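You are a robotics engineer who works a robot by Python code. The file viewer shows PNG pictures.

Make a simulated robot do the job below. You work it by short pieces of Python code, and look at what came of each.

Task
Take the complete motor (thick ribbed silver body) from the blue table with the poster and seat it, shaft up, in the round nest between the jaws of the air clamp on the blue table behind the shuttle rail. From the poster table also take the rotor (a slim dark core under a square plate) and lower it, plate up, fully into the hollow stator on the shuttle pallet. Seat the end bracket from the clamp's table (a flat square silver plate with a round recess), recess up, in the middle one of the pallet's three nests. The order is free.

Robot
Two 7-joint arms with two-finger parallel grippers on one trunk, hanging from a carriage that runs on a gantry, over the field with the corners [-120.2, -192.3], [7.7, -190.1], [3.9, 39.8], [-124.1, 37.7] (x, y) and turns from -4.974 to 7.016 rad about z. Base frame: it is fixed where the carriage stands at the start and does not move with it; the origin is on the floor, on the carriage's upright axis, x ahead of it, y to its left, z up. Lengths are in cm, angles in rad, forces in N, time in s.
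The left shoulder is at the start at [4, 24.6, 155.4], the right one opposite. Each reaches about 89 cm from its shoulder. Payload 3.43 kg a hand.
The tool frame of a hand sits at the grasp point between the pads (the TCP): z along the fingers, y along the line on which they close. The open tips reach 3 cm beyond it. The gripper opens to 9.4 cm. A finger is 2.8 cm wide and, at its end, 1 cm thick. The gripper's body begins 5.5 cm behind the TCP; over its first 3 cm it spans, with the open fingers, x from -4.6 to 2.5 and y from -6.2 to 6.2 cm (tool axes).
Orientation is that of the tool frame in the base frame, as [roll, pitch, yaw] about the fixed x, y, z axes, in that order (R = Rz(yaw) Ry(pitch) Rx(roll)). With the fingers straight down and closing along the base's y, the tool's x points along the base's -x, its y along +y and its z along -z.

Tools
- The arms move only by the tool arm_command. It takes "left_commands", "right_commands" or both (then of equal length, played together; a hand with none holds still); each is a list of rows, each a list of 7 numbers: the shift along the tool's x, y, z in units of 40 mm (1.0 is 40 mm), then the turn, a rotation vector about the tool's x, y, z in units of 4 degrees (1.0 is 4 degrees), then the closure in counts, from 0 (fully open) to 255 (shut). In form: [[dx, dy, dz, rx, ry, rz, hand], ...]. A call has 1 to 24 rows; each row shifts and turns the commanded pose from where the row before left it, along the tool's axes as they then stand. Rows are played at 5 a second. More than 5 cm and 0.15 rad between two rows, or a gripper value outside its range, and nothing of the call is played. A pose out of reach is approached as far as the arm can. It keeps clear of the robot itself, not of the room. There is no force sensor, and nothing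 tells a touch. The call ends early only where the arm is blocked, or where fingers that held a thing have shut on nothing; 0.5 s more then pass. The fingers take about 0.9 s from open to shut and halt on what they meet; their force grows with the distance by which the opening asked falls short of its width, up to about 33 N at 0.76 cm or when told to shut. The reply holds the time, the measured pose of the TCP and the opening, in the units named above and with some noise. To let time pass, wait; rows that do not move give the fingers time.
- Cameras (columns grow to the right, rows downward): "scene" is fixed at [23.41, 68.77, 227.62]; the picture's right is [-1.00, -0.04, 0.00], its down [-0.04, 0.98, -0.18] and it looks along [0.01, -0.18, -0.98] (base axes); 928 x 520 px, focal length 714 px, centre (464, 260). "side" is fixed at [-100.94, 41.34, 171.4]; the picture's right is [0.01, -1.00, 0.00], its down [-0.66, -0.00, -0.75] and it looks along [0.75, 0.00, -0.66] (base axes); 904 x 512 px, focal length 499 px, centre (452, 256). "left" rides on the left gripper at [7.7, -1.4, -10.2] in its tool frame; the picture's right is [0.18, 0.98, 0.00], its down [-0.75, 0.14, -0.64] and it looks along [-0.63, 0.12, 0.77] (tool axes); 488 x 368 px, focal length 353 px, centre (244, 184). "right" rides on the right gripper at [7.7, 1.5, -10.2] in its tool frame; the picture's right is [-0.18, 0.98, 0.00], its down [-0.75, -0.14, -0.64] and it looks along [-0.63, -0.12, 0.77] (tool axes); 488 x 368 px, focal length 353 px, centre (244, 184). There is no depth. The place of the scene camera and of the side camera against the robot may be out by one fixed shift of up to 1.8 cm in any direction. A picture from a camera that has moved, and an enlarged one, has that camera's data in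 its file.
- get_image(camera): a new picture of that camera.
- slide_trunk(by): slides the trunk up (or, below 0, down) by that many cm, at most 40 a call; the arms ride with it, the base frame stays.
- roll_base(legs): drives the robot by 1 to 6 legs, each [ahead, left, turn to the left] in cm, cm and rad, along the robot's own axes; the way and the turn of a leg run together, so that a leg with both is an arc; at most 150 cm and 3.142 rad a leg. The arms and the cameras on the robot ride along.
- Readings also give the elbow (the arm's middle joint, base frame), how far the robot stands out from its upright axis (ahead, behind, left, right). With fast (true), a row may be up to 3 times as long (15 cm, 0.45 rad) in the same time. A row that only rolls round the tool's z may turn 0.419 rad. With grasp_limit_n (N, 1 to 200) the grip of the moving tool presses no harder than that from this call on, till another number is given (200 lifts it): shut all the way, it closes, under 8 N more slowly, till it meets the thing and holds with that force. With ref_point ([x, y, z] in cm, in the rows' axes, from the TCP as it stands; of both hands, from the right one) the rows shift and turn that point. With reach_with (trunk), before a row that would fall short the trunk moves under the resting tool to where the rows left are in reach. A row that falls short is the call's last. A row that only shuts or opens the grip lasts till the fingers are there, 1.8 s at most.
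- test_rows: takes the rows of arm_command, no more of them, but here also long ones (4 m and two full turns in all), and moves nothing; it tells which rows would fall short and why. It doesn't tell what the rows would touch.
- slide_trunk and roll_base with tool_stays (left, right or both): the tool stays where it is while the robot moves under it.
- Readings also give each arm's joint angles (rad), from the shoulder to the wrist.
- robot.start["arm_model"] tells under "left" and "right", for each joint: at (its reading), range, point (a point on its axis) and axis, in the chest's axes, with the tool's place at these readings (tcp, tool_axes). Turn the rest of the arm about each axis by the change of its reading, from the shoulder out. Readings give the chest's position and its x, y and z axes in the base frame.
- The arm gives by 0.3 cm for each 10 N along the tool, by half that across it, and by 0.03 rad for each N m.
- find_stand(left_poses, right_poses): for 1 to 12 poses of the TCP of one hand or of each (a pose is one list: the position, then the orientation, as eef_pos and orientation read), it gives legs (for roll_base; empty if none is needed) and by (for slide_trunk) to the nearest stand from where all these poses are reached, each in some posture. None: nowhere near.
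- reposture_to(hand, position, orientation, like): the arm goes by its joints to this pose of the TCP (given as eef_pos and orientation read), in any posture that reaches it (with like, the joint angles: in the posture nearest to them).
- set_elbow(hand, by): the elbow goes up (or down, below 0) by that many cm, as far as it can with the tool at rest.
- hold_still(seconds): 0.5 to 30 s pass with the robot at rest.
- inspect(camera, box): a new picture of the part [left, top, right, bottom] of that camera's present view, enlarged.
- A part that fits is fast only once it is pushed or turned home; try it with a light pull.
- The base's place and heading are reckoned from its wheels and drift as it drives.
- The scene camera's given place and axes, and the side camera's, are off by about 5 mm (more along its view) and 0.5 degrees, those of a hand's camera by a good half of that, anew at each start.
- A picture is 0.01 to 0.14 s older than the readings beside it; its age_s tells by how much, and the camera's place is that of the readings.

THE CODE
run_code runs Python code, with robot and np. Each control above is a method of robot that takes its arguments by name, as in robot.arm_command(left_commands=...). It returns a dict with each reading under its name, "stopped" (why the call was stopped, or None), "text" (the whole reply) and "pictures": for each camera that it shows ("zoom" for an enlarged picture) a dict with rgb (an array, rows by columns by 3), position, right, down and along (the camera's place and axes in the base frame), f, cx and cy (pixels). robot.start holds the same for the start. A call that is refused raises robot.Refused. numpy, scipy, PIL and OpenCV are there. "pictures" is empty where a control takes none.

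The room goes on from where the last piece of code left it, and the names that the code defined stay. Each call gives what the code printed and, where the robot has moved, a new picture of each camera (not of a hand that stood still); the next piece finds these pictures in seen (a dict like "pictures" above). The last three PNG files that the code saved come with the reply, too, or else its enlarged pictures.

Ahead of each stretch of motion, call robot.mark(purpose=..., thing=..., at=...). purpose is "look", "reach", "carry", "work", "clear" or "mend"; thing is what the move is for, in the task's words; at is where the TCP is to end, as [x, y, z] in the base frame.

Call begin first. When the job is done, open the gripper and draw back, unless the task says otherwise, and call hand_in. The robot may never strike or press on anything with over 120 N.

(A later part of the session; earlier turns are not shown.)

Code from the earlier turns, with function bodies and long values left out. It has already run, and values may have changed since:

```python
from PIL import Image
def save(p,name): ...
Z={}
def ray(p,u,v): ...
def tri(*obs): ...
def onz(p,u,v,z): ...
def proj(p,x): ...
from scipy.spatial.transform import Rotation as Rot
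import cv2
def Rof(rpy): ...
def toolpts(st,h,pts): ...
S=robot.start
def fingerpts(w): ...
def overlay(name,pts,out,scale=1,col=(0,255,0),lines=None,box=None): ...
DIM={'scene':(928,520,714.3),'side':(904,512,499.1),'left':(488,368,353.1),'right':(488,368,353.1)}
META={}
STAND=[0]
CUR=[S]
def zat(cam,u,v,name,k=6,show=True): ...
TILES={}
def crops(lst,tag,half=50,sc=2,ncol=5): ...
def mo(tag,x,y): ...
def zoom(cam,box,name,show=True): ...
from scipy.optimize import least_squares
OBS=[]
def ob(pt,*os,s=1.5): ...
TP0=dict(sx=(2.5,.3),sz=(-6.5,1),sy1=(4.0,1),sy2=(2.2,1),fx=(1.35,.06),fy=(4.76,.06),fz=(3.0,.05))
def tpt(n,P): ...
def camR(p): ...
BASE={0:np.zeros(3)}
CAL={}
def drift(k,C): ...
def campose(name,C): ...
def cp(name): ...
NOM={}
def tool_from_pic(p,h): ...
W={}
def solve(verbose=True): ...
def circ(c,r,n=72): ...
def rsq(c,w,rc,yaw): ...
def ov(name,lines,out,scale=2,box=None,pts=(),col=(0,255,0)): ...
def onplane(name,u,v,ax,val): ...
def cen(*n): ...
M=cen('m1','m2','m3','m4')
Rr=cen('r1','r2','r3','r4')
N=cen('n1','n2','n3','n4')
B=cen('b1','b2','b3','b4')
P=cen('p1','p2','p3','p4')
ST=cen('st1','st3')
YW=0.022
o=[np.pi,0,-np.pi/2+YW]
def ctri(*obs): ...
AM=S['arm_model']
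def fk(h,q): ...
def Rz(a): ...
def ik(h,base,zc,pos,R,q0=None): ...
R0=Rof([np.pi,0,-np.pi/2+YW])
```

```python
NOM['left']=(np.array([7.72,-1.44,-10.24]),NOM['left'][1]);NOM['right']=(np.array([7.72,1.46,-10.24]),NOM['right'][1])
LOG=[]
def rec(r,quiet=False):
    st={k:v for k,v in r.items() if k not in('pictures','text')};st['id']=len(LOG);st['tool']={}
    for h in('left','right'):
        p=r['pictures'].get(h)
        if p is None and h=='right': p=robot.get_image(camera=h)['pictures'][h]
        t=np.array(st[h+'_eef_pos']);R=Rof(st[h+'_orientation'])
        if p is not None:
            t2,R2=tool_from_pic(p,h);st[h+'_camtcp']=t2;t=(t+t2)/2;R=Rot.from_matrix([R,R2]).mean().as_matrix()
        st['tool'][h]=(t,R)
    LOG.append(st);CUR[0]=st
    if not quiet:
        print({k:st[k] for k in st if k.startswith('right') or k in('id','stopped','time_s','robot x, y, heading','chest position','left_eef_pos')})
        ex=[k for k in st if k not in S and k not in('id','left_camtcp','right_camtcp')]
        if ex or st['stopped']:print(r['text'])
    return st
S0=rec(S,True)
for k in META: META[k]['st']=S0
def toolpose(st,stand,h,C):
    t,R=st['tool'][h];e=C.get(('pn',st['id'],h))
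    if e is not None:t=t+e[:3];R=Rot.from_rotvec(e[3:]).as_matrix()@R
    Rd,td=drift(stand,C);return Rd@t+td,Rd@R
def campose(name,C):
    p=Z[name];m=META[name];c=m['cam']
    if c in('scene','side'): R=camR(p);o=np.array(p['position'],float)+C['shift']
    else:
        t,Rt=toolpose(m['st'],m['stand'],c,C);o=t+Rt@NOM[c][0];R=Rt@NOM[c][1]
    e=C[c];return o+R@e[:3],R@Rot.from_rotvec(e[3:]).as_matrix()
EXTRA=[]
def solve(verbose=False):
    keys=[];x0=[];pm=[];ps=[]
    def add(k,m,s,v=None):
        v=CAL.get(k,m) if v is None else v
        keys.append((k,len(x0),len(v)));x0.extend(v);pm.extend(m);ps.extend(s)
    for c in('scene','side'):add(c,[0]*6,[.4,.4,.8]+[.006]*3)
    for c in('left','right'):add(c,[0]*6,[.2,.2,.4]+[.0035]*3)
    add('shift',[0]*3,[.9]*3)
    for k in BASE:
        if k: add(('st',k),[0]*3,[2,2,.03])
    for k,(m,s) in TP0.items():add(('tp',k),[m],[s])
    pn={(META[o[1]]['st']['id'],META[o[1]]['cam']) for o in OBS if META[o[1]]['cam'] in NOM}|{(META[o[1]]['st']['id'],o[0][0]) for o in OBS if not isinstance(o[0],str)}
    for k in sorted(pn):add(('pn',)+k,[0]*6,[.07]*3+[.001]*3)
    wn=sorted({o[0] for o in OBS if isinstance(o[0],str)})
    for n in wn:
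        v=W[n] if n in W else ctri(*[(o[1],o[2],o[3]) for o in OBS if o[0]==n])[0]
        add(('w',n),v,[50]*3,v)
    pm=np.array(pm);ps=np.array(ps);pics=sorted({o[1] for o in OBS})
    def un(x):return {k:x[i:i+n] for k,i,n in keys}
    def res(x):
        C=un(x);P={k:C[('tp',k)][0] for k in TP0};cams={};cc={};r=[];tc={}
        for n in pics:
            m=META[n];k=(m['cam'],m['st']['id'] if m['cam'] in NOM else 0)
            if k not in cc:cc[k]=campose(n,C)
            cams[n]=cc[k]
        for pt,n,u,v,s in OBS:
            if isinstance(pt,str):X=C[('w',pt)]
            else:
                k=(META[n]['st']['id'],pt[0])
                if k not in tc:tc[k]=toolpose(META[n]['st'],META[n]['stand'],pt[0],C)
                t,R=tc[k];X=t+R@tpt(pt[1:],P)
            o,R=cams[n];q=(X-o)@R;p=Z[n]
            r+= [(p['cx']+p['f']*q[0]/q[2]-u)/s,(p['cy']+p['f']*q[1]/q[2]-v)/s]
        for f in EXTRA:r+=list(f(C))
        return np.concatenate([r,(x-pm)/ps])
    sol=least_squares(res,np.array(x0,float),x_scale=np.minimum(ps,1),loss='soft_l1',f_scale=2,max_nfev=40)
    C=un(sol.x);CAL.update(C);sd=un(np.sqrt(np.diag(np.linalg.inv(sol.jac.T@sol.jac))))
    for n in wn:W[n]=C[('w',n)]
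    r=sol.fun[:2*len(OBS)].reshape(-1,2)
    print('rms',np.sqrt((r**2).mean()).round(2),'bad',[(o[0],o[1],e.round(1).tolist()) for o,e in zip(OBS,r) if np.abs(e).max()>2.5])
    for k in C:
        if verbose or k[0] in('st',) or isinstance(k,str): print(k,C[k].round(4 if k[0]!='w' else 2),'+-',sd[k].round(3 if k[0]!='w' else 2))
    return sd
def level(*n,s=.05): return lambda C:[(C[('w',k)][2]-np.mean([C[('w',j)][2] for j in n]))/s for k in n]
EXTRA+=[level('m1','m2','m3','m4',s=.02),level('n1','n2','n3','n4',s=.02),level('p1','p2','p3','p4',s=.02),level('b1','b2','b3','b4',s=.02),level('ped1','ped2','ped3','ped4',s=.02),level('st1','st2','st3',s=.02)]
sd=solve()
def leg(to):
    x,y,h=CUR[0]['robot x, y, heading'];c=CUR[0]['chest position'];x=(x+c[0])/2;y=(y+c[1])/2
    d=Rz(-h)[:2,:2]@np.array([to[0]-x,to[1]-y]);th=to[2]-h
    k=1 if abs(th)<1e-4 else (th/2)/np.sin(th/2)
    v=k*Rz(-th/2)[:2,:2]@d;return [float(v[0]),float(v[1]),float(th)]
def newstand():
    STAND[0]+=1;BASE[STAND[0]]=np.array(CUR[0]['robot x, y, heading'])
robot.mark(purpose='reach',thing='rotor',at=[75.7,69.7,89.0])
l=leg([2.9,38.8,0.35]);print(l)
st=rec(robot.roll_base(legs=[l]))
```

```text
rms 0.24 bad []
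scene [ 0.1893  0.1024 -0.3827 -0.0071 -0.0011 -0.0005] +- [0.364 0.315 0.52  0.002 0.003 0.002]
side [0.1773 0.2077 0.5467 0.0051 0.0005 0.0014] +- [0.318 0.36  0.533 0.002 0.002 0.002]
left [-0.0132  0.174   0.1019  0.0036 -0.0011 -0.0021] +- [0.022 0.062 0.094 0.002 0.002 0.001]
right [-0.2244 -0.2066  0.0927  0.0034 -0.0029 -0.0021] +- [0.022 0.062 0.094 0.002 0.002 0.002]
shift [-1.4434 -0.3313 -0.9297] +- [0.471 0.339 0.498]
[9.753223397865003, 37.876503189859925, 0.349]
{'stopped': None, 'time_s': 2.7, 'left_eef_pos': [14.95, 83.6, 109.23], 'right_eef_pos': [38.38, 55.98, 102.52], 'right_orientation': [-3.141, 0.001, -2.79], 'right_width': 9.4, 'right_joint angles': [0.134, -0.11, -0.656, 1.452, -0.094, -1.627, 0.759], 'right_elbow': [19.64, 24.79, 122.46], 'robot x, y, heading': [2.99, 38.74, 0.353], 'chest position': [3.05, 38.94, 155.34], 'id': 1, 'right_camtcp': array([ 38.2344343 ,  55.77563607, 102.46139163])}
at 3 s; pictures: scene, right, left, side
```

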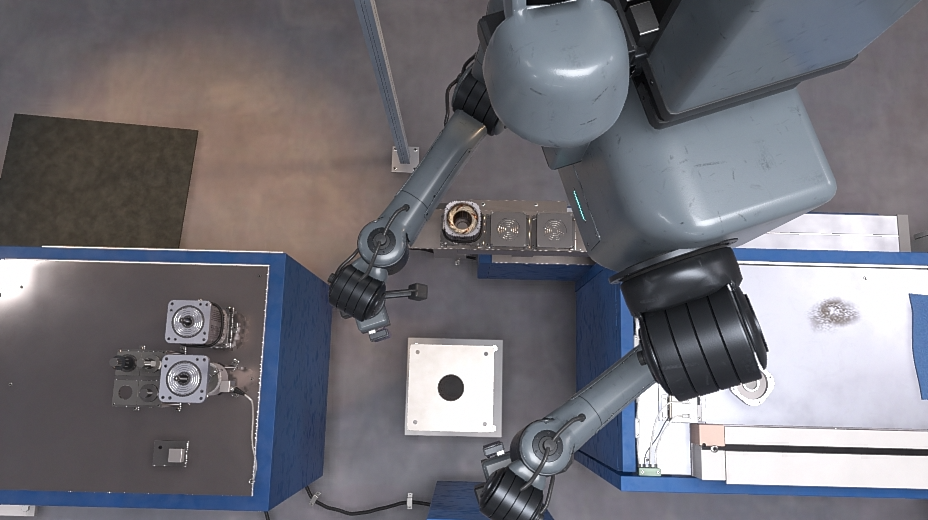

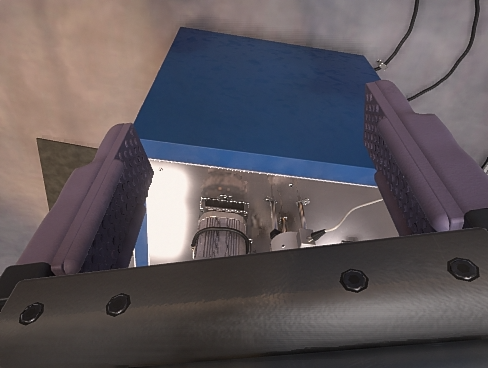

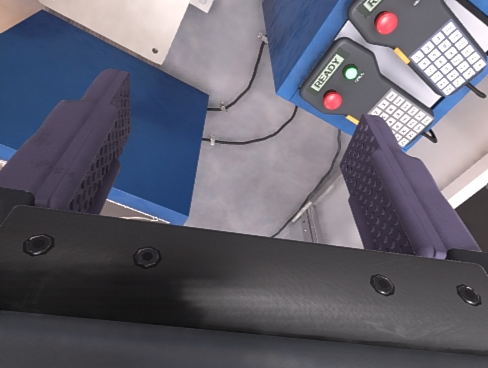

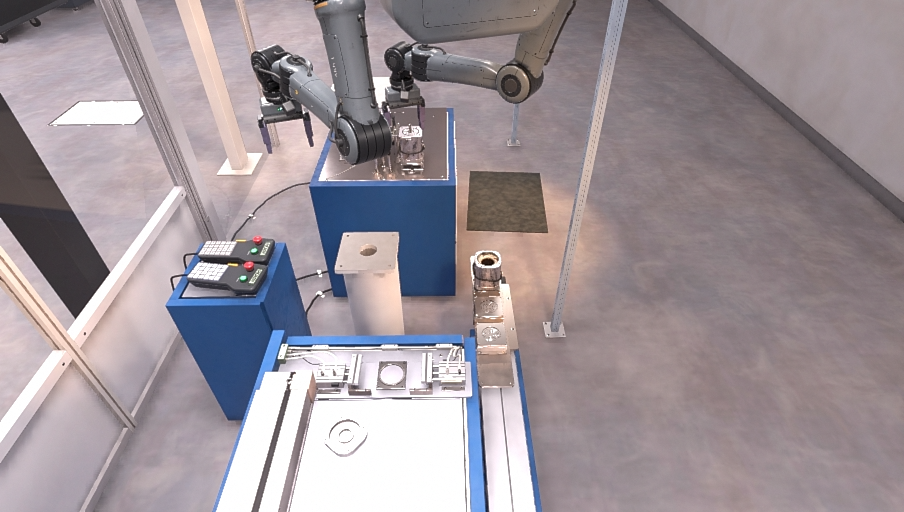

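```python
newstand()
zat('scene',490,225,'s_stator',show=False)
zat('scene',187,350,'s_m6',show=False);zat('scene',187,380,'s_r6',show=False);zat('scene',195,322,'s_m6',show=False)
zat('side',403,105,'d_rh1')
crops([('right',161,169),('right',291,185)],'cD')
save(Z['s_stator'],'s_stator.png')
st=rec(robot.roll_base(legs=[[0,0,float(np.pi/2-0.352)]],tool_stays='right'));newstand()
```

```text
{'stopped': None, 'time_s': 10.9, 'left_eef_pos': [-27.22, 73.99, 109.29], 'right_eef_pos': [38.26, 56.36, 102.38], 'right_orientation': [3.14, 0.001, -2.774], 'right_width': 9.4, 'right_joint angles': [-0.506, -0.084, 0.154, 2.091, 0.145, -1.576, 0.635], 'right_elbow': [22.24, 24.0, 124.19], 'robot x, y, heading': [3.15, 39.3, 1.323], 'chest position': [3.06, 38.96, 155.34], 'id': 2, 'right_camtcp': array([ 37.87273936,  56.52255708, 102.39434304])}
time_s: 10.9
left_eef_pos: [-27.22, 73.99, 109.29]
left_orientation: [3.141, 0.0, -1.818]
left_width: 9.41
left_joint angles: [-0.384, -0.054, 0.351, 2.183, 0.342, -1.817, -0.679]
left_elbow: [-21.46, 38.91, 122.85]
right_eef_pos: [38.26, 56.36, 102.38]
right_orientation: [3.14, 0.001, -2.774]
right_width: 9.4
right_joint angles: [-0.506, -0.084, 0.154, 2.091, 0.145, -1.576, 0.635]
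right_elbow: [22.24, 24.0, 124.19]
trunk travel left (down, up): [-70.7, 7.4]
robot x, y, heading: [3.15, 39.3, 1.323]
stands out: [32.0, 16.5, 44.1, 34.5]
chest position: [3.06, 38.96, 155.34]
chest axes: [[0.2462, 0.9692, 0.0001], [-0.9692, 0.2462, 0.0], [0.0, -0.0001, 1.0]]
cut short: leg 1
at 11 s; pictures: scene, right, left, side, d_rh1.png, cD.png, s_stator.png
```

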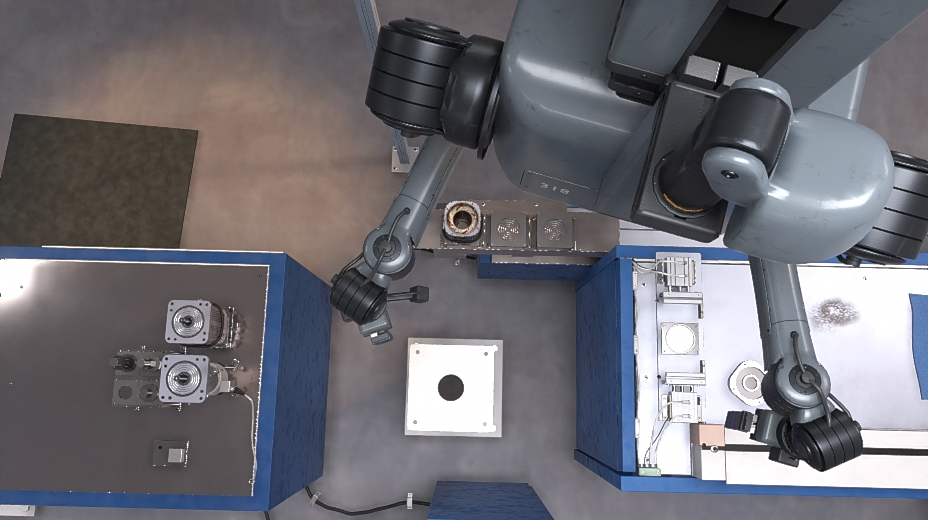

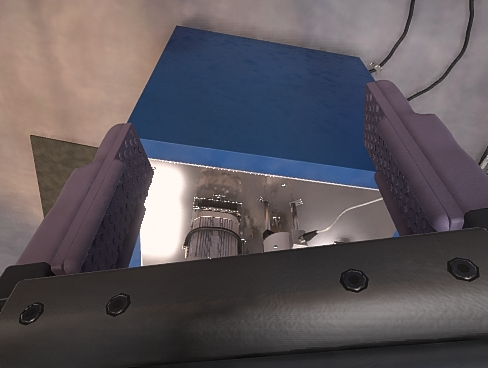

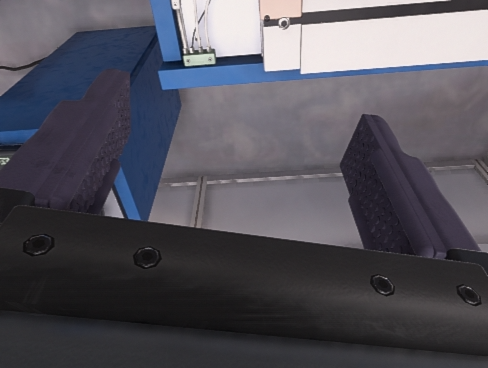

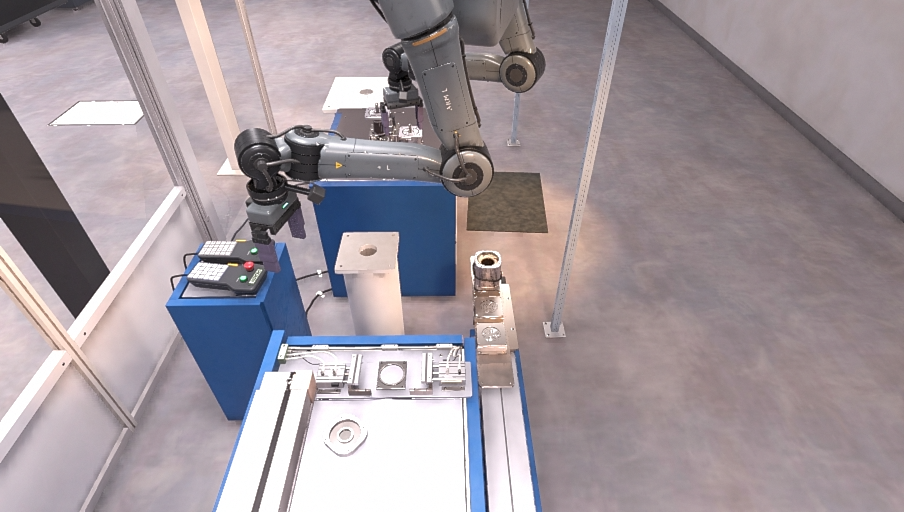

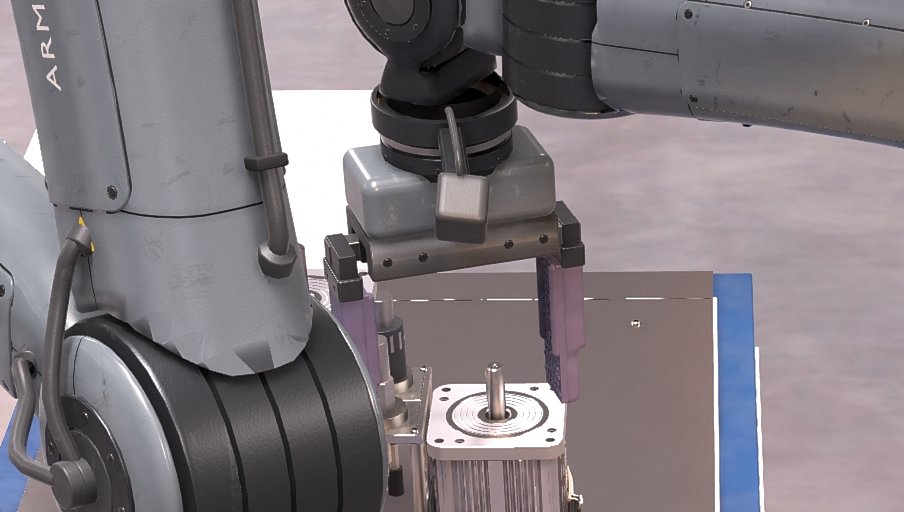

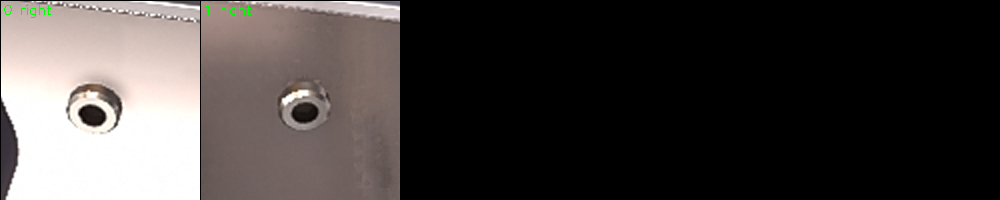

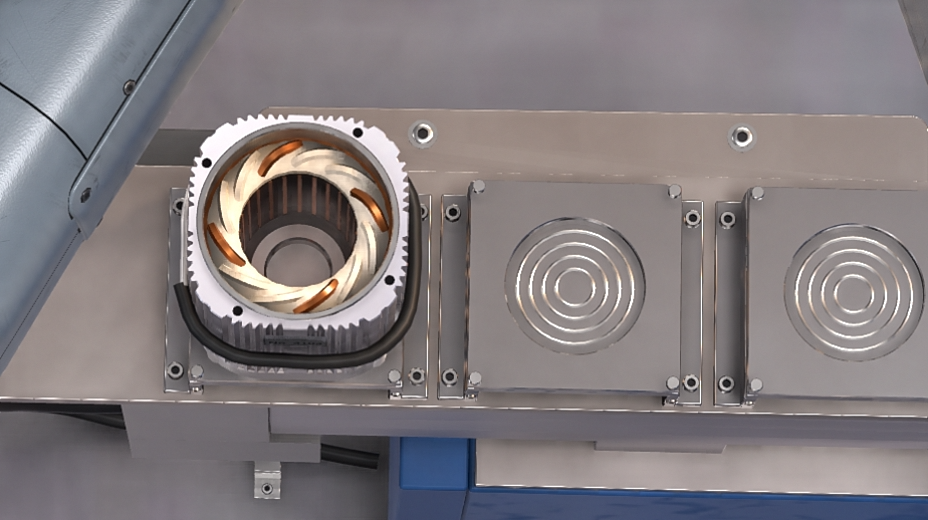

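```python
from scipy.spatial.transform import Slerp
def plan(p0,R0,wps,R1,g,vmax=4.5,acc=1.2,blend=4,rspan=(0,1),g0=None):
    P=[np.array(p0,float)]+[np.array(w,float) for w in wps];Q=[P[0]]
    for i in range(1,len(P)-1):
        a,b=P[i-1]-P[i],P[i+1]-P[i];la,lb=np.linalg.norm(a),np.linalg.norm(b)
        A=P[i]+a/la*min(blend,la/2);Bq=P[i]+b/lb*min(blend,lb/2)
        Q+=[(1-t)**2*A+2*t*(1-t)*P[i]+t*t*Bq for t in np.linspace(0,1,12)]
    Q=np.array(Q+[P[-1]]);s=np.r_[0,np.cumsum(np.linalg.norm(np.diff(Q,axis=0),axis=1))];L=max(s[-1],1e-6)
    ang=Rot.from_matrix(R1@R0.T).magnitude()
    for n in range(1,80):
        v=np.minimum(vmax,acc*np.minimum(np.arange(1,n+1),np.arange(n,0,-1)))
        if v.sum()>=L and ang*v.max()/v.sum()/(rspan[1]-rspan[0])<=.14:break
    u=np.cumsum(v)/v.sum();sl=Slerp([0,1],Rot.from_matrix([R0,R1]));rows=[];p,R=P[0],R0
    for x in u:
        pn=np.array([np.interp(x*L,s,Q[:,k]) for k in range(3)]);Rn=sl(np.clip((x-rspan[0])/(rspan[1]-rspan[0]),0,1)).as_matrix()
        rows.append([float(a) for a in np.r_[R.T@(pn-p)/4,np.degrees(Rot.from_matrix(R.T@Rn).as_rotvec())/4,g]]);p,R=pn,Rn
    return rows
def Ryaw(a):return Rof([np.pi,0,np.pi+a])
def play(rows,**k):
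    return rec(robot.arm_command(right_commands=rows,**k))
st=rec(robot.slide_trunk(by=-6))
p,R=st['tool']['right']
rows=plan(p,R,[[75.4,69.7,96.0]],Ryaw(YW),0);print(len(rows),robot.test_rows(right_commands=rows)['text'])
```

```text
{'stopped': None, 'time_s': 12.2, 'left_eef_pos': [-27.24, 73.99, 103.13], 'right_eef_pos': [38.14, 56.49, 96.47], 'right_orientation': [3.14, 0.001, -2.774], 'right_width': 9.4, 'right_joint angles': [-0.506, -0.084, 0.154, 2.091, 0.141, -1.576, 0.639], 'right_elbow': [22.14, 24.21, 118.44], 'robot x, y, heading': [3.15, 39.3, 1.323], 'chest position': [3.1, 38.88, 149.47], 'id': 3, 'right_camtcp': array([37.94512633, 56.41691519, 96.44675351])}
12 every row is in reach
at 12 s; pictures: scene, right, left, side
```

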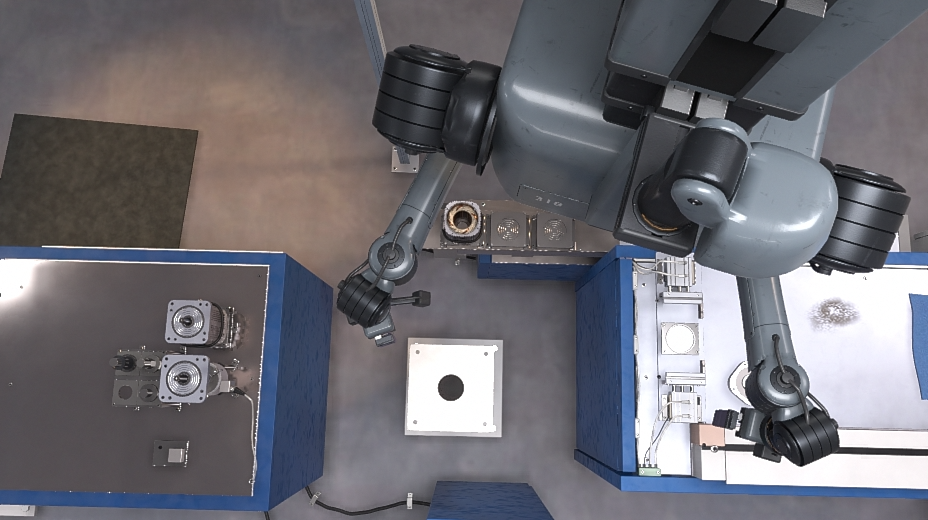

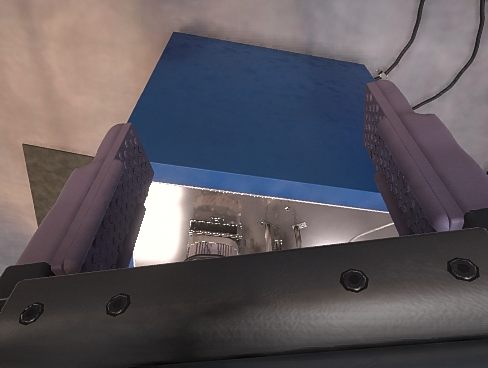

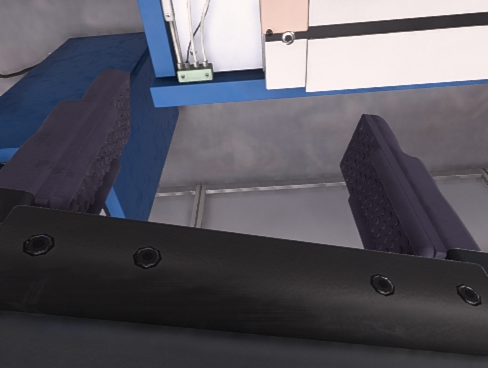

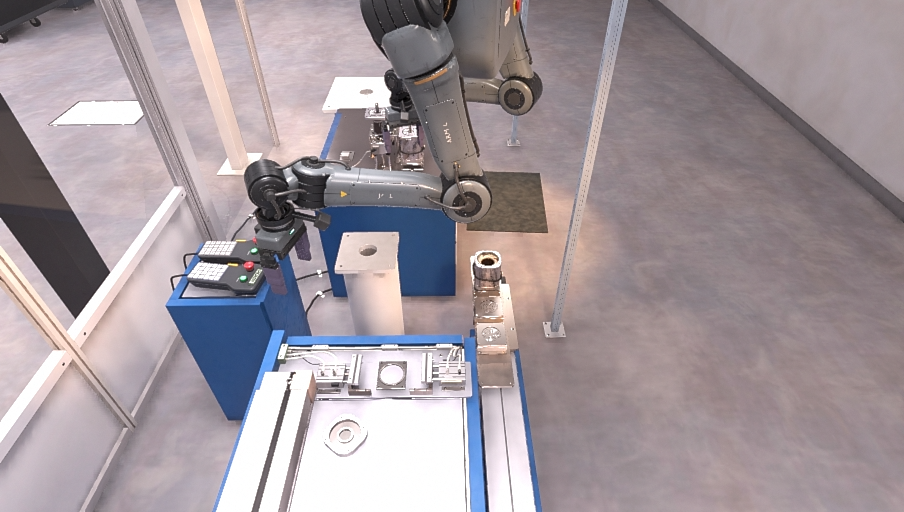

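```python
ob('tab1',mo('cD',92,114));ob('tab2',mo('cD',304,112))
ob(('right','s1',1),('d_rh1',388,262));ob(('right','s2',1),('d_rh1',423,257));ob(('right','s2',-1),('d_rh1',509,244));ob(('right','s1',-1),('d_rh1',543,239))
ob('st1',('s_stator',357,133));ob('st2',('s_stator',389,280));ob('st3',('s_stator',238,311));ob('st4',('s_stator',207,163),('d_pallet2',476,71))
st=play(rows)
def full(cam,name):
    Z[name]=robot.get_image(camera=cam)['pictures'][cam];META[name]=dict(cam=cam,stand=STAND[0],st=CUR[0])
def pix(cam,X):
    full(cam,'_f');return proj(cp('_f'),X)
def zw(cam,X,name,k=6,show=True):
    u,v=pix(cam,X);zat(cam,u,v,name,k,show)
zw('scene',[75.7,69.7,93],'s4');zw('side',[75.7,69.7,93],'d4')
```

```text
{'stopped': None, 'time_s': 15.1, 'left_eef_pos': [-27.25, 73.98, 103.13], 'right_eef_pos': [75.35, 69.71, 96.08], 'right_orientation': [3.137, -0.002, -3.118], 'right_width': 9.4, 'right_joint angles': [0.529, 0.387, 0.618, 0.761, 0.127, -1.407, 0.456], 'right_elbow': [46.36, 50.31, 124.22], "right joints allow a turn about the tool's z of": [3.491, -4.538], 'robot x, y, heading': [3.15, 39.3, 1.323], 'chest position': [3.1, 38.87, 149.47], 'id': 4, 'right_camtcp': array([75.33271453, 69.67343518, 96.26158397])}
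time_s: 15.1
left_eef_pos: [-27.25, 73.98, 103.13]
left_orientation: [3.141, 0.0, -1.82]
left_width: 9.41
left_joint angles: [-0.384, -0.054, 0.351, 2.182, 0.344, -1.817, -0.681]
left_elbow: [-21.45, 38.95, 116.77]
right_eef_pos: [75.35, 69.71, 96.08]
right_orientation: [3.137, -0.002, -3.118]
right_width: 9.4
right_joint angles: [0.529, 0.387, 0.618, 0.761, 0.127, -1.407, 0.456]
right_elbow: [46.36, 50.31, 124.22]
right joints allow a turn about the tool's z of: [3.491, -4.538]
trunk travel left (down, up): [-64.7, 13.4]
robot x, y, heading: [3.15, 39.3, 1.323]
stands out: [54.1, 13.1, 44.2, 68.1]
chest position: [3.1, 38.87, 149.47]
chest axes: [[0.2463, 0.9692, -0.0001], [-0.9692, 0.2463, 0.0001], [0.0001, 0.0001, 1.0]]
at 15 s; pictures: scene, right, side, s4.png, d4.png
```

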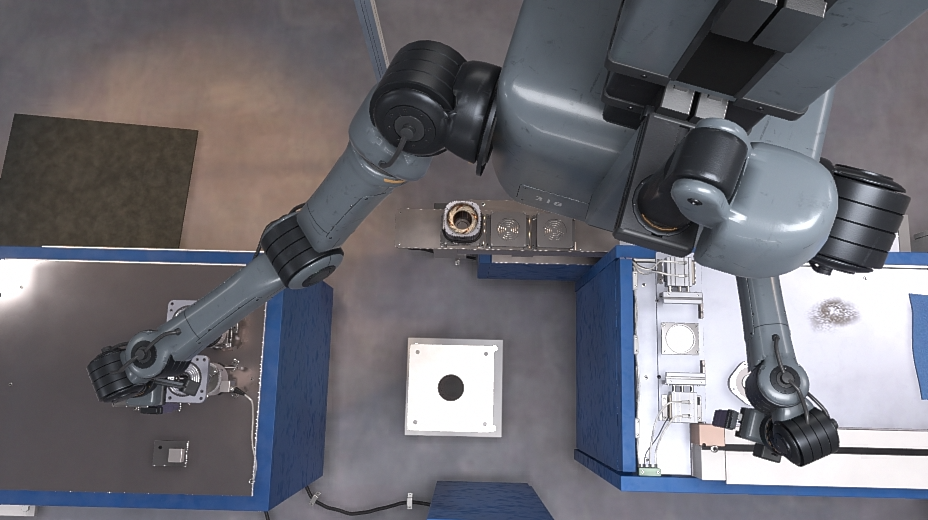

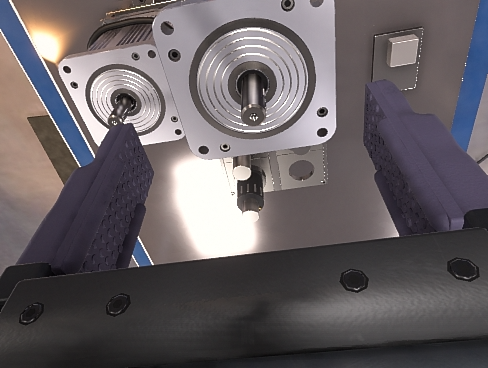

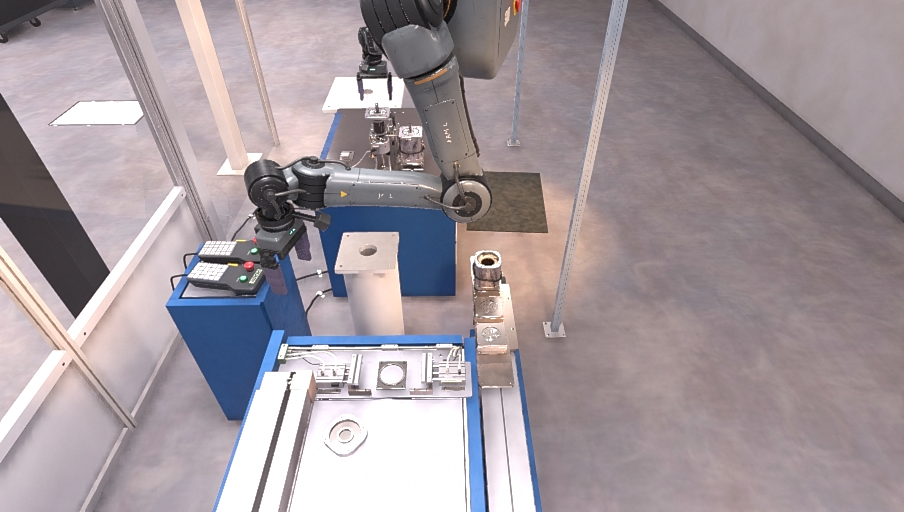

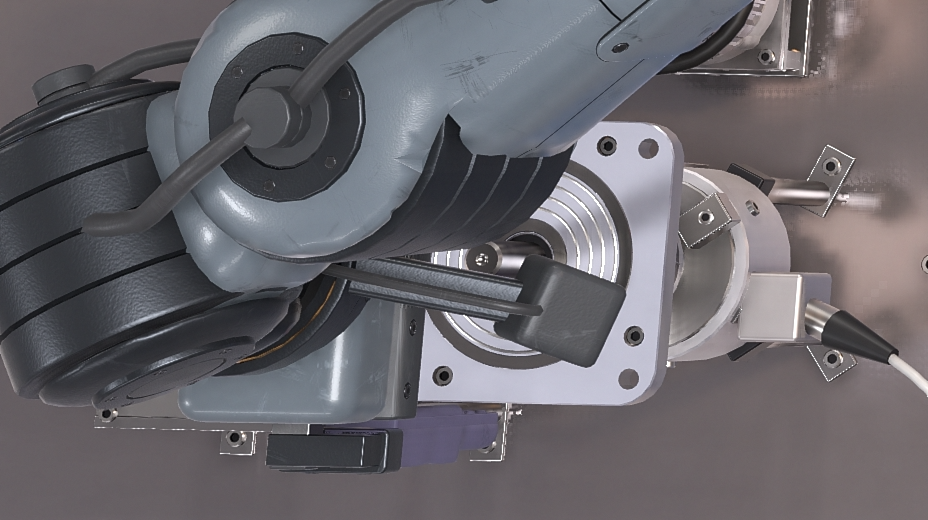

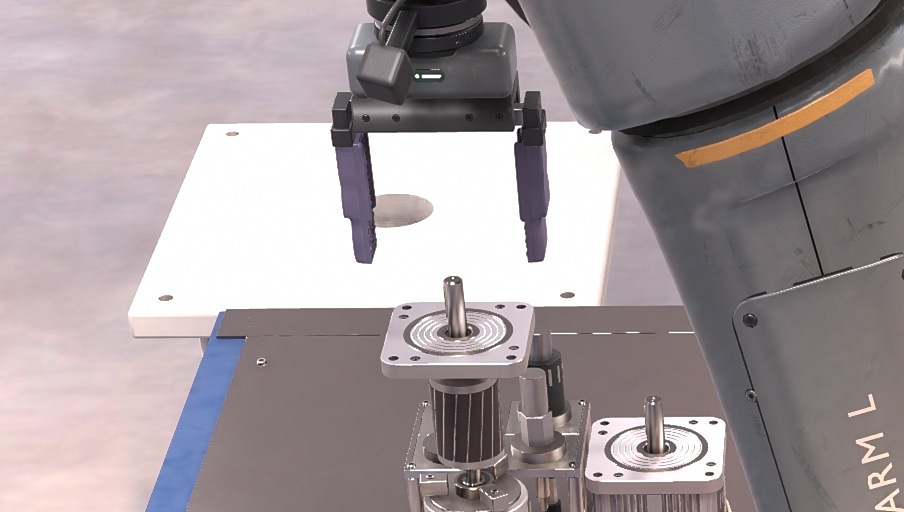

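```python
S["right joints allow a turn about the tool's z of"]=0
crops([('right',167,28),('right',203,150),('right',322,132),('right',254,117),('right',174,55),
       ('right',225,147),('right',322,111),('right',67,69),('right',151,54),('right',178,132)],'cE',half=60,sc=2)
def recrop(lst,tag,half=20,sc=5,ncol=5):
    T=[];ims=[]
    for i,(n,u,v) in enumerate(lst):
        uu,vv=int(round(u)),int(round(v))
        im=np.pad(np.asarray(Z[n]['rgb']).astype('uint8'),((half,half),(half,half),(0,0)))[vv:vv+2*half,uu:uu+2*half]
        im=cv2.resize(im,None,fx=sc,fy=sc,interpolation=cv2.INTER_CUBIC)
        cv2.putText(im,f'{i} {n}',(3,14),0,0.45,(0,255,0),1);im[0]=0;im[:,0]=0
        ims.append(im);T.append((n,uu-half,vv-half))
    s=2*half*sc;nr=(len(ims)+ncol-1)//ncol;M=np.zeros((nr*s,ncol*s,3),'uint8')
    for i,im in enumerate(ims):M[i//ncol*s:i//ncol*s+s,i%ncol*s:i%ncol*s+s]=im
    Image.fromarray(M).save(tag+'.png');TILES[tag]=(T,s,sc,ncol)
def wc(n,ks):return [(n,*proj(cp(n),W[k] if isinstance(k,str) else k)) for k in ks]
rk=['r1','r2','r3','r4','r_tip'];mk=['m1','m2','m3','m4','m_tip']
recrop(wc('s_r6',rk)+wc('d4',rk)+wc('s_m6',mk)+wc('d4',mk),'cF')
recrop([('d4',367,118),('d4',396,118),('d4',469,117),('d4',499,116),('d4',370,255),('d4',530,255),('s4',414,328),('s4',407,390)],'cG')
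```

```text
at 15 s; pictures: cE.png, cF.png, cG.png
```

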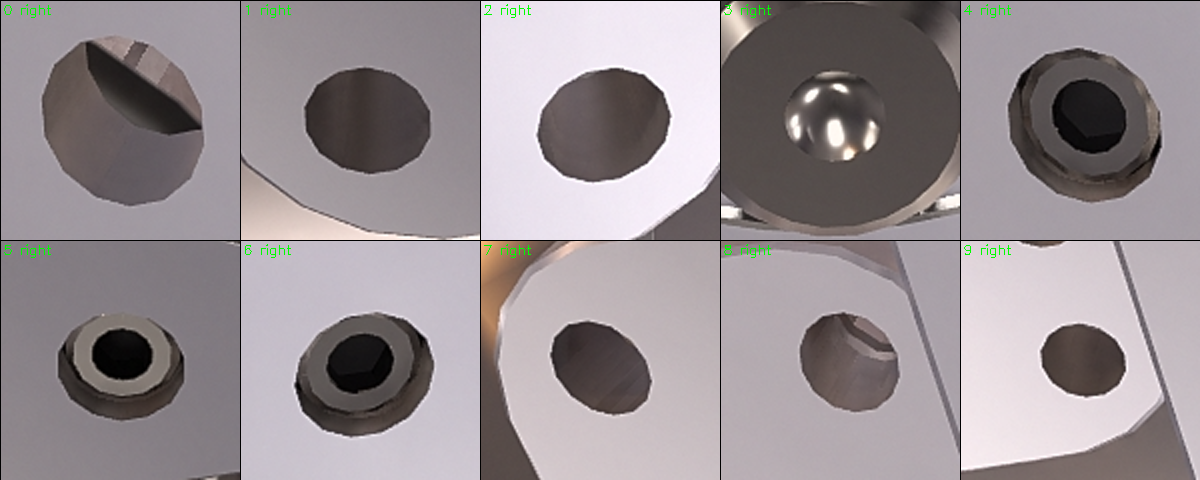

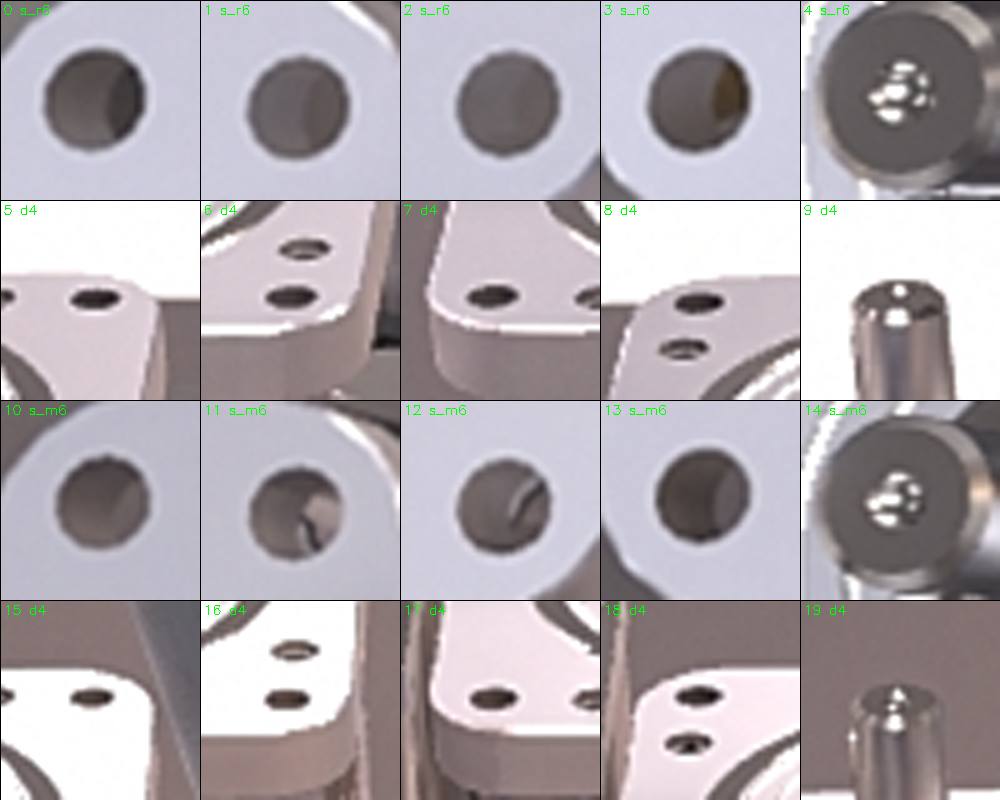

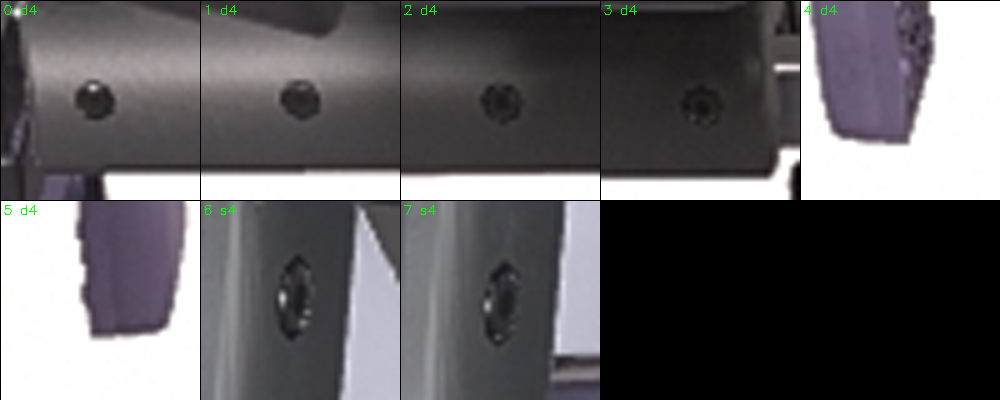

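```python
OBS[:]=[o for o in OBS if o[0] not in rk+mk]
for k,a,b in zip(rk+mk,[(95,100),(299,108),(508,104),(699,101),(902,94),(103,503),(296,514),(504,507),(703,496),(896,502)],
                 [(95,299),(292,297),(493,296),(699,302),(899,300),(91,697),(287,699),(493,699),(699,696),(898,703)]):
    ob(k,mo('cF',*a),mo('cF',*b),s=.6)
for k,a in [('r2',(123,121)),('r1',(368,120)),('r4',(604,125)),('r_tip',(835,117)),('m2',(601,368)),('m3',(850,362)),('m4',(1084,360))]: ob(k,mo('cE',*a),s=2)
for k,a in [(('s1',1),(95,101)),(('s2',1),(301,100)),(('s2',-1),(502,103)),(('s1',-1),(702,106)),(('s2',1),(299,297)),(('s1',1),(505,301))]: ob(('right',)+k,mo('cG',*a),s=.7)
ob(('right','f',1),mo('cG',908,143),s=1);ob(('right','f',-1),mo('cG',91,337),s=1)
sd=solve()
def sqpose(ks):
    a,b,c,d=[W[k] for k in ks];ex=(a+d-b-c)/2;ey=(c+d-a-b)/2
    print('size',np.linalg.norm(ex).round(3),np.linalg.norm(ey).round(3))
    U,_,V=np.linalg.svd(np.stack([ex,ey,np.cross(ex,ey)],1)/[np.linalg.norm(ex),np.linalg.norm(ey),np.linalg.norm(np.cross(ex,ey))]);return (a+b+c+d)/4,U@V
def rv(R):return Rot.from_matrix(R).as_rotvec().round(4)
FL=np.diag([-1,1,-1.])
t,R=toolpose(CUR[0],STAND[0],'right',CAL);print('tool',t.round(2),rv(R@FL))
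c,Rc=sqpose(rk[:4]);print('rotor',c.round(2),rv(Rc),W['r_tip'].round(2),'rel',(c-t).round(2))
c2,Rc2=sqpose(mk[:4]);print('motor',c2.round(2),rv(Rc2),W['m_tip'].round(2))
print({k:CAL[('tp',k)].round(3) for k in TP0},CAL[('pn',4,'right')])
```

```text
rms 0.22 bad []
scene [ 0.2348  0.1378 -0.3106 -0.0073 -0.0013 -0.0008] +- [0.362 0.306 0.505 0.001 0.002 0.002]
side [0.2038 0.1355 0.5314 0.0033 0.0003 0.0019] +- [0.313 0.345 0.508 0.002 0.002 0.001]
left [-0.0212  0.193   0.0978  0.0046 -0.0007 -0.0018] +- [0.019 0.058 0.078 0.002 0.002 0.001]
right [-0.2159 -0.1863  0.086   0.0048 -0.0036 -0.0027] +- [0.02  0.057 0.078 0.002 0.002 0.001]
shift [-1.4465 -0.3058 -0.7249] +- [0.447 0.33  0.451]
('st', 1) [-0.0197 -0.0865  0.0013] +- [0.163 0.169 0.003]
('st', 2) [ 0.2509 -0.1819  0.0016] +- [0.208 0.243 0.003]
tool [75.54 69.63 96.2 ] [0.005  0.0034 0.0257]
size 7.314 7.31
rotor [75.77 69.79 87.99] [ 0.0011 -0.0016  0.0172] [75.81 69.79 91.41] rel [ 0.23  0.16 -8.22]
size 7.321 7.31
motor [80.1  58.14 77.84] [-0.0003 -0.0002  0.0168] [80.12 58.15 81.3 ]
{'sx': array([2.448]), 'sz': array([-6.429]), 'sy1': array([3.938]), 'sy2': array([2.162]), 'fx': array([1.355]), 'fy': array([4.783]), 'fz': array([2.993])} [ 0.00030634 -0.00022315  0.03417758 -0.00045241  0.0003945   0.00000698]
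at 15 s; pictures: none, as the robot has not moved
```

```python
t0,R0_=toolpose(S0,0,'left',CAL)
ls=[t0+np.array([[1.36,s*4.7,z],[1.36,s*4.2,z]])@R0_.T for s in(1,-1) for z in(3,2,1,0,-1,-2,-3)]
ov('d_lh',ls,'o1.png',4,[270,270,580,460])
zoom('right',[340,70,488,245],'rf')
```

```text
at 15 s; pictures: o1.png, rf.png
```

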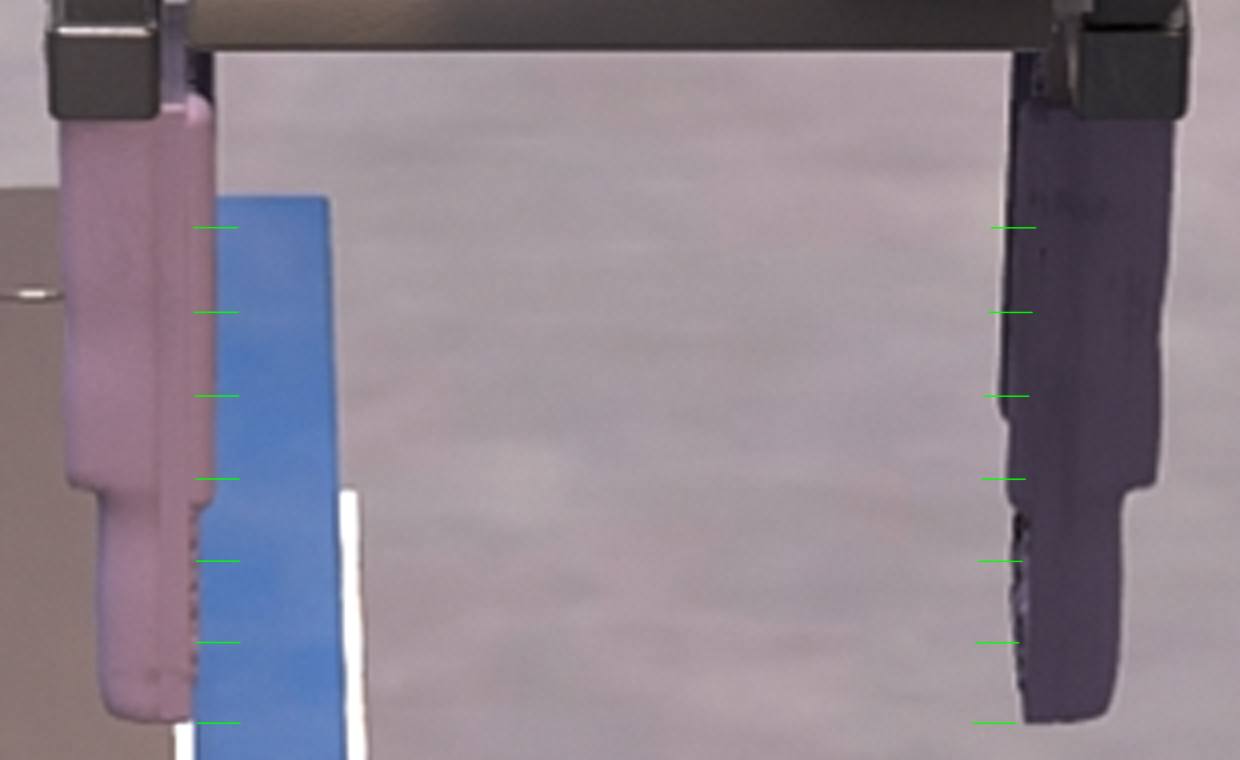

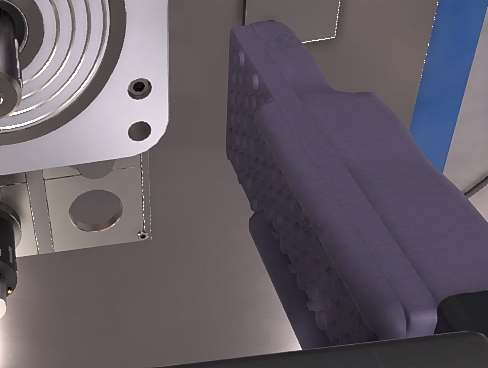

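```python
YW=0.017
rows=plan(t,R,[[c[0],c[1],t[2]-2.2]],Ryaw(YW),0,acc=.6)
tr=robot.test_rows(right_commands=rows)['text'];print(len(rows),tr)
if 'every row' in tr:
    st=play(rows)
    crops([('right',*pix('right',W[k])) for k in ['r1','r2','r3','r4','r_tip']],'cH',half=100,sc=1)
```

```text
3 every row is in reach
{'stopped': None, 'time_s': 16.3, 'left_eef_pos': [-27.23, 73.99, 103.13], 'right_eef_pos': [75.78, 69.8, 93.97], 'right_orientation': [-3.136, 0.005, -3.127], 'right_width': 9.4, 'right_joint angles': [0.583, 0.422, 0.595, 0.592, 0.122, -1.292, 0.475], 'right_elbow': [47.56, 50.85, 125.5], "right joints allow a turn about the tool's z of": [3.142, -4.189], 'robot x, y, heading': [3.15, 39.3, 1.323], 'chest position': [3.11, 38.88, 149.47], 'id': 5, 'right_camtcp': array([75.80104403, 69.91818913, 93.794066  ])}
Traceback (most recent call last):
  File "code20", line 6, in <module>
    crops([('right',*pix('right',W[k])) for k in ['r1','r2','r3','r4','r_tip']],'cH',half=100,sc=1)
    ~~~~~^^^^^^^^^^^^^^^^^^^^^^^^^^^^^^^^^^^^^^^^^^^^^^^^^^^^^^^^^^^^^^^^^^^^^^^^^^^^^^^^^^^^^^^^^^
  File "code6", line 25, in crops
    im=cv2.resize(im,None,fx=sc,fy=sc,interpolation=cv2.INTER_CUBIC)
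cv2.error: OpenCV(4.12.0) /io/opencv/modules/imgproc/src/resize.cpp:4208: error: (-215:Assertion failed) !ssize.empty() in function 'resize'
at 16 s; pictures: scene, right, side, 101_zoom.png, 102_zoom.png, 103_zoom.png
```

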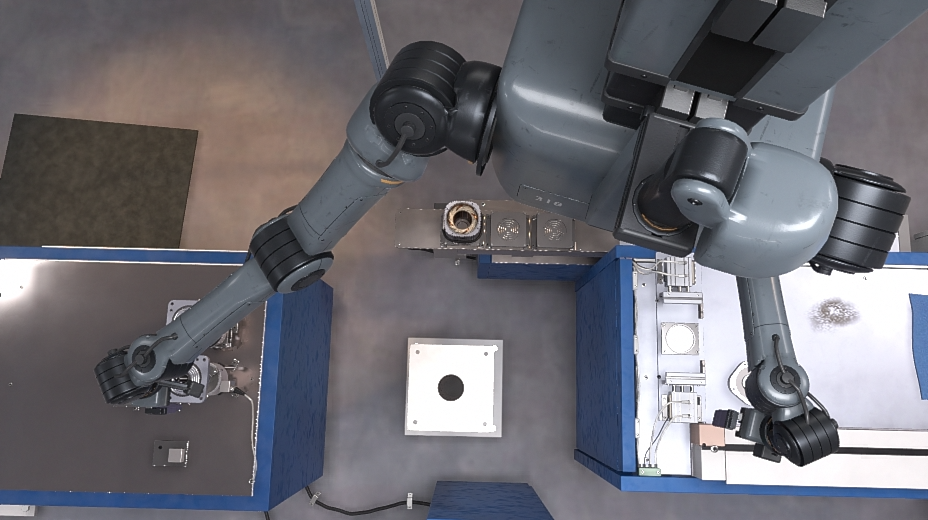

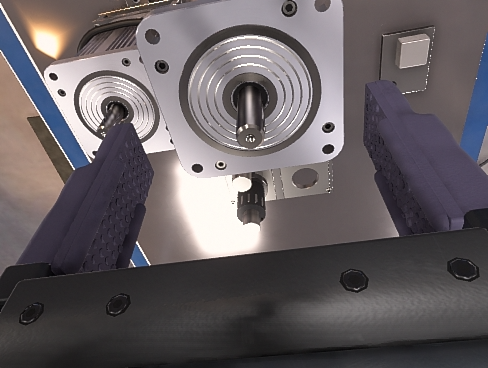

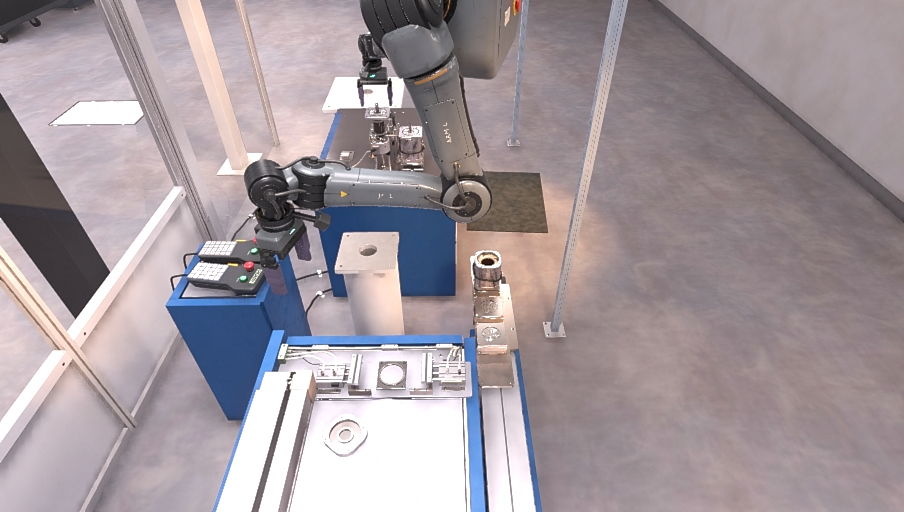

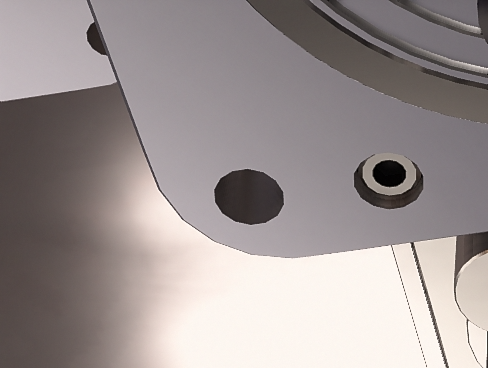

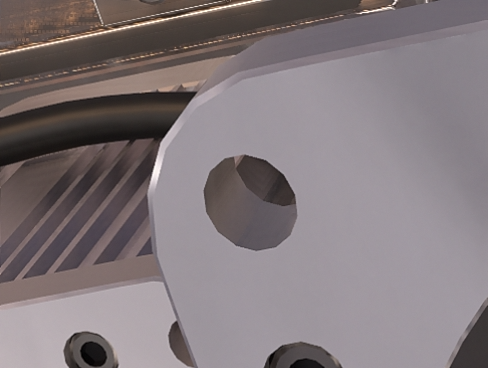

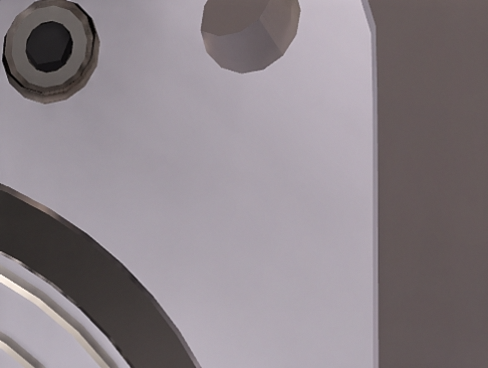

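```python
def crops(lst,tag,half=100,sc=1,ncol=5):
    L=[]
    for i,(cam,u,v) in enumerate(lst):
        n=f'{tag}{i}';zat(cam,u,v,n,show=False);p=Z[n];Wd,H,f=DIM[cam]
        L.append((n,np.clip(p['cx']+(u-Wd/2)*p['f']/f,0,Wd),np.clip(p['cy']+(v-H/2)*p['f']/f,0,H)))
    recrop(L,tag,half,sc,ncol)
crops([('right',*pix('right',W[k])) for k in ['r1','r2','r4','r_tip']]+[('right',289,8)],'cH')
```

```text
at 16 s; pictures: cH.png
```

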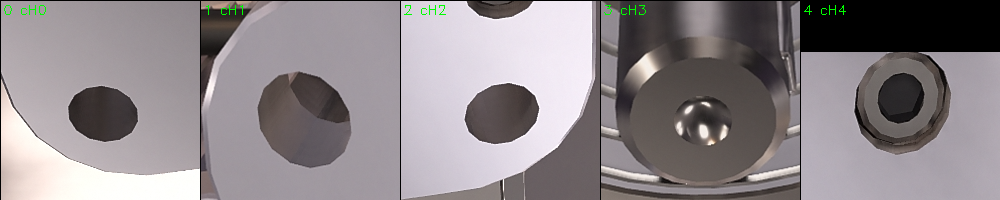

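```python
hh=3.665
FM={'1':[hh,-hh,0],'2':[-hh,-hh,0],'3':[-hh,hh,0],'4':[hh,hh,0],'t':[0,0,3.43]}
def handcam():
    e=CAL['right'];R=NOM['right'][1];return NOM['right'][0]+R@e[:3],R@Rot.from_rotvec(e[3:]).as_matrix()
def inhand(obs,model=FM,z0=3):
    o,Rc=handcam()
    def f(x):
        R=Rot.from_rotvec(x[3:]).as_matrix();r=[]
        for k,(n,u,v) in obs:
            q=(FL@(x[:3]+R@np.array(model[k]))-o)@Rc;p=Z[n];r+=[p['cx']+p['f']*q[0]/q[2]-u,p['cy']+p['f']*q[1]/q[2]-v]
        return r
    s=least_squares(f,[0,0,-z0,0,0,0]);print('in hand (upright axes) pos',s.x[:3].round(3),'rot',s.x[3:].round(4),'res',np.abs(s.fun).max().round(1));return s.x
o5=[('1',mo('cH',103,114)),('2',mo('cH',305,120)),('4',mo('cH',502,114)),('t',mo('cH',703,121))]
x=inhand(o5)
inhand([('2',mo('cE',123,121)),('1',mo('cE',368,120)),('4',mo('cE',604,125)),('t',mo('cE',835,117))])
for k,o in o5: ob('r_tip' if k=='t' else 'r'+k,o,s=2)
sd=solve()
t,R=toolpose(CUR[0],STAND[0],'right',CAL);print('tool',t.round(2),rv(R@FL))
c,Rc=sqpose(rk[:4]);print('rotor',c.round(2),rv(Rc),W['r_tip'].round(2),'rel',(c-t).round(2))
```

```text
in hand (upright axes) pos [-0.114  0.041 -5.823] rot [ 0.0064  0.0136 -0.0025] res 1.2
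in hand (upright axes) pos [ 0.274  0.124 -8.212] rot [-0.0026  0.004  -0.0109] res 0.8
rms 0.22 bad []
scene [ 0.2401  0.1315 -0.3165 -0.0073 -0.0015 -0.0006] +- [0.363 0.305 0.506 0.001 0.002 0.002]
side [0.1988 0.1401 0.5648 0.0037 0.0003 0.002 ] +- [0.312 0.346 0.508 0.001 0.002 0.001]
left [-0.0208  0.1889  0.0997  0.0043 -0.0007 -0.0018] +- [0.019 0.057 0.078 0.002 0.002 0.001]
right [-0.217  -0.1905  0.0879  0.0045 -0.0035 -0.0027] +- [0.02  0.057 0.078 0.002 0.002 0.001]
shift [-1.4685 -0.312  -0.7605] +- [0.447 0.329 0.45 ]
('st', 1) [-0.0165 -0.0861  0.0011] +- [0.163 0.169 0.003]
('st', 2) [ 0.1739 -0.186   0.0015] +- [0.2   0.231 0.003]
tool [75.86 69.78 93.85] [-0.0045 -0.0044  0.0167]
size 7.31 7.308
rotor [75.76 69.78 88.02] [ 0.0011 -0.002   0.0171] [75.8  69.78 91.45] rel [-0.1   0.   -5.83]
at 16 s; pictures: none, as the robot has not moved
```

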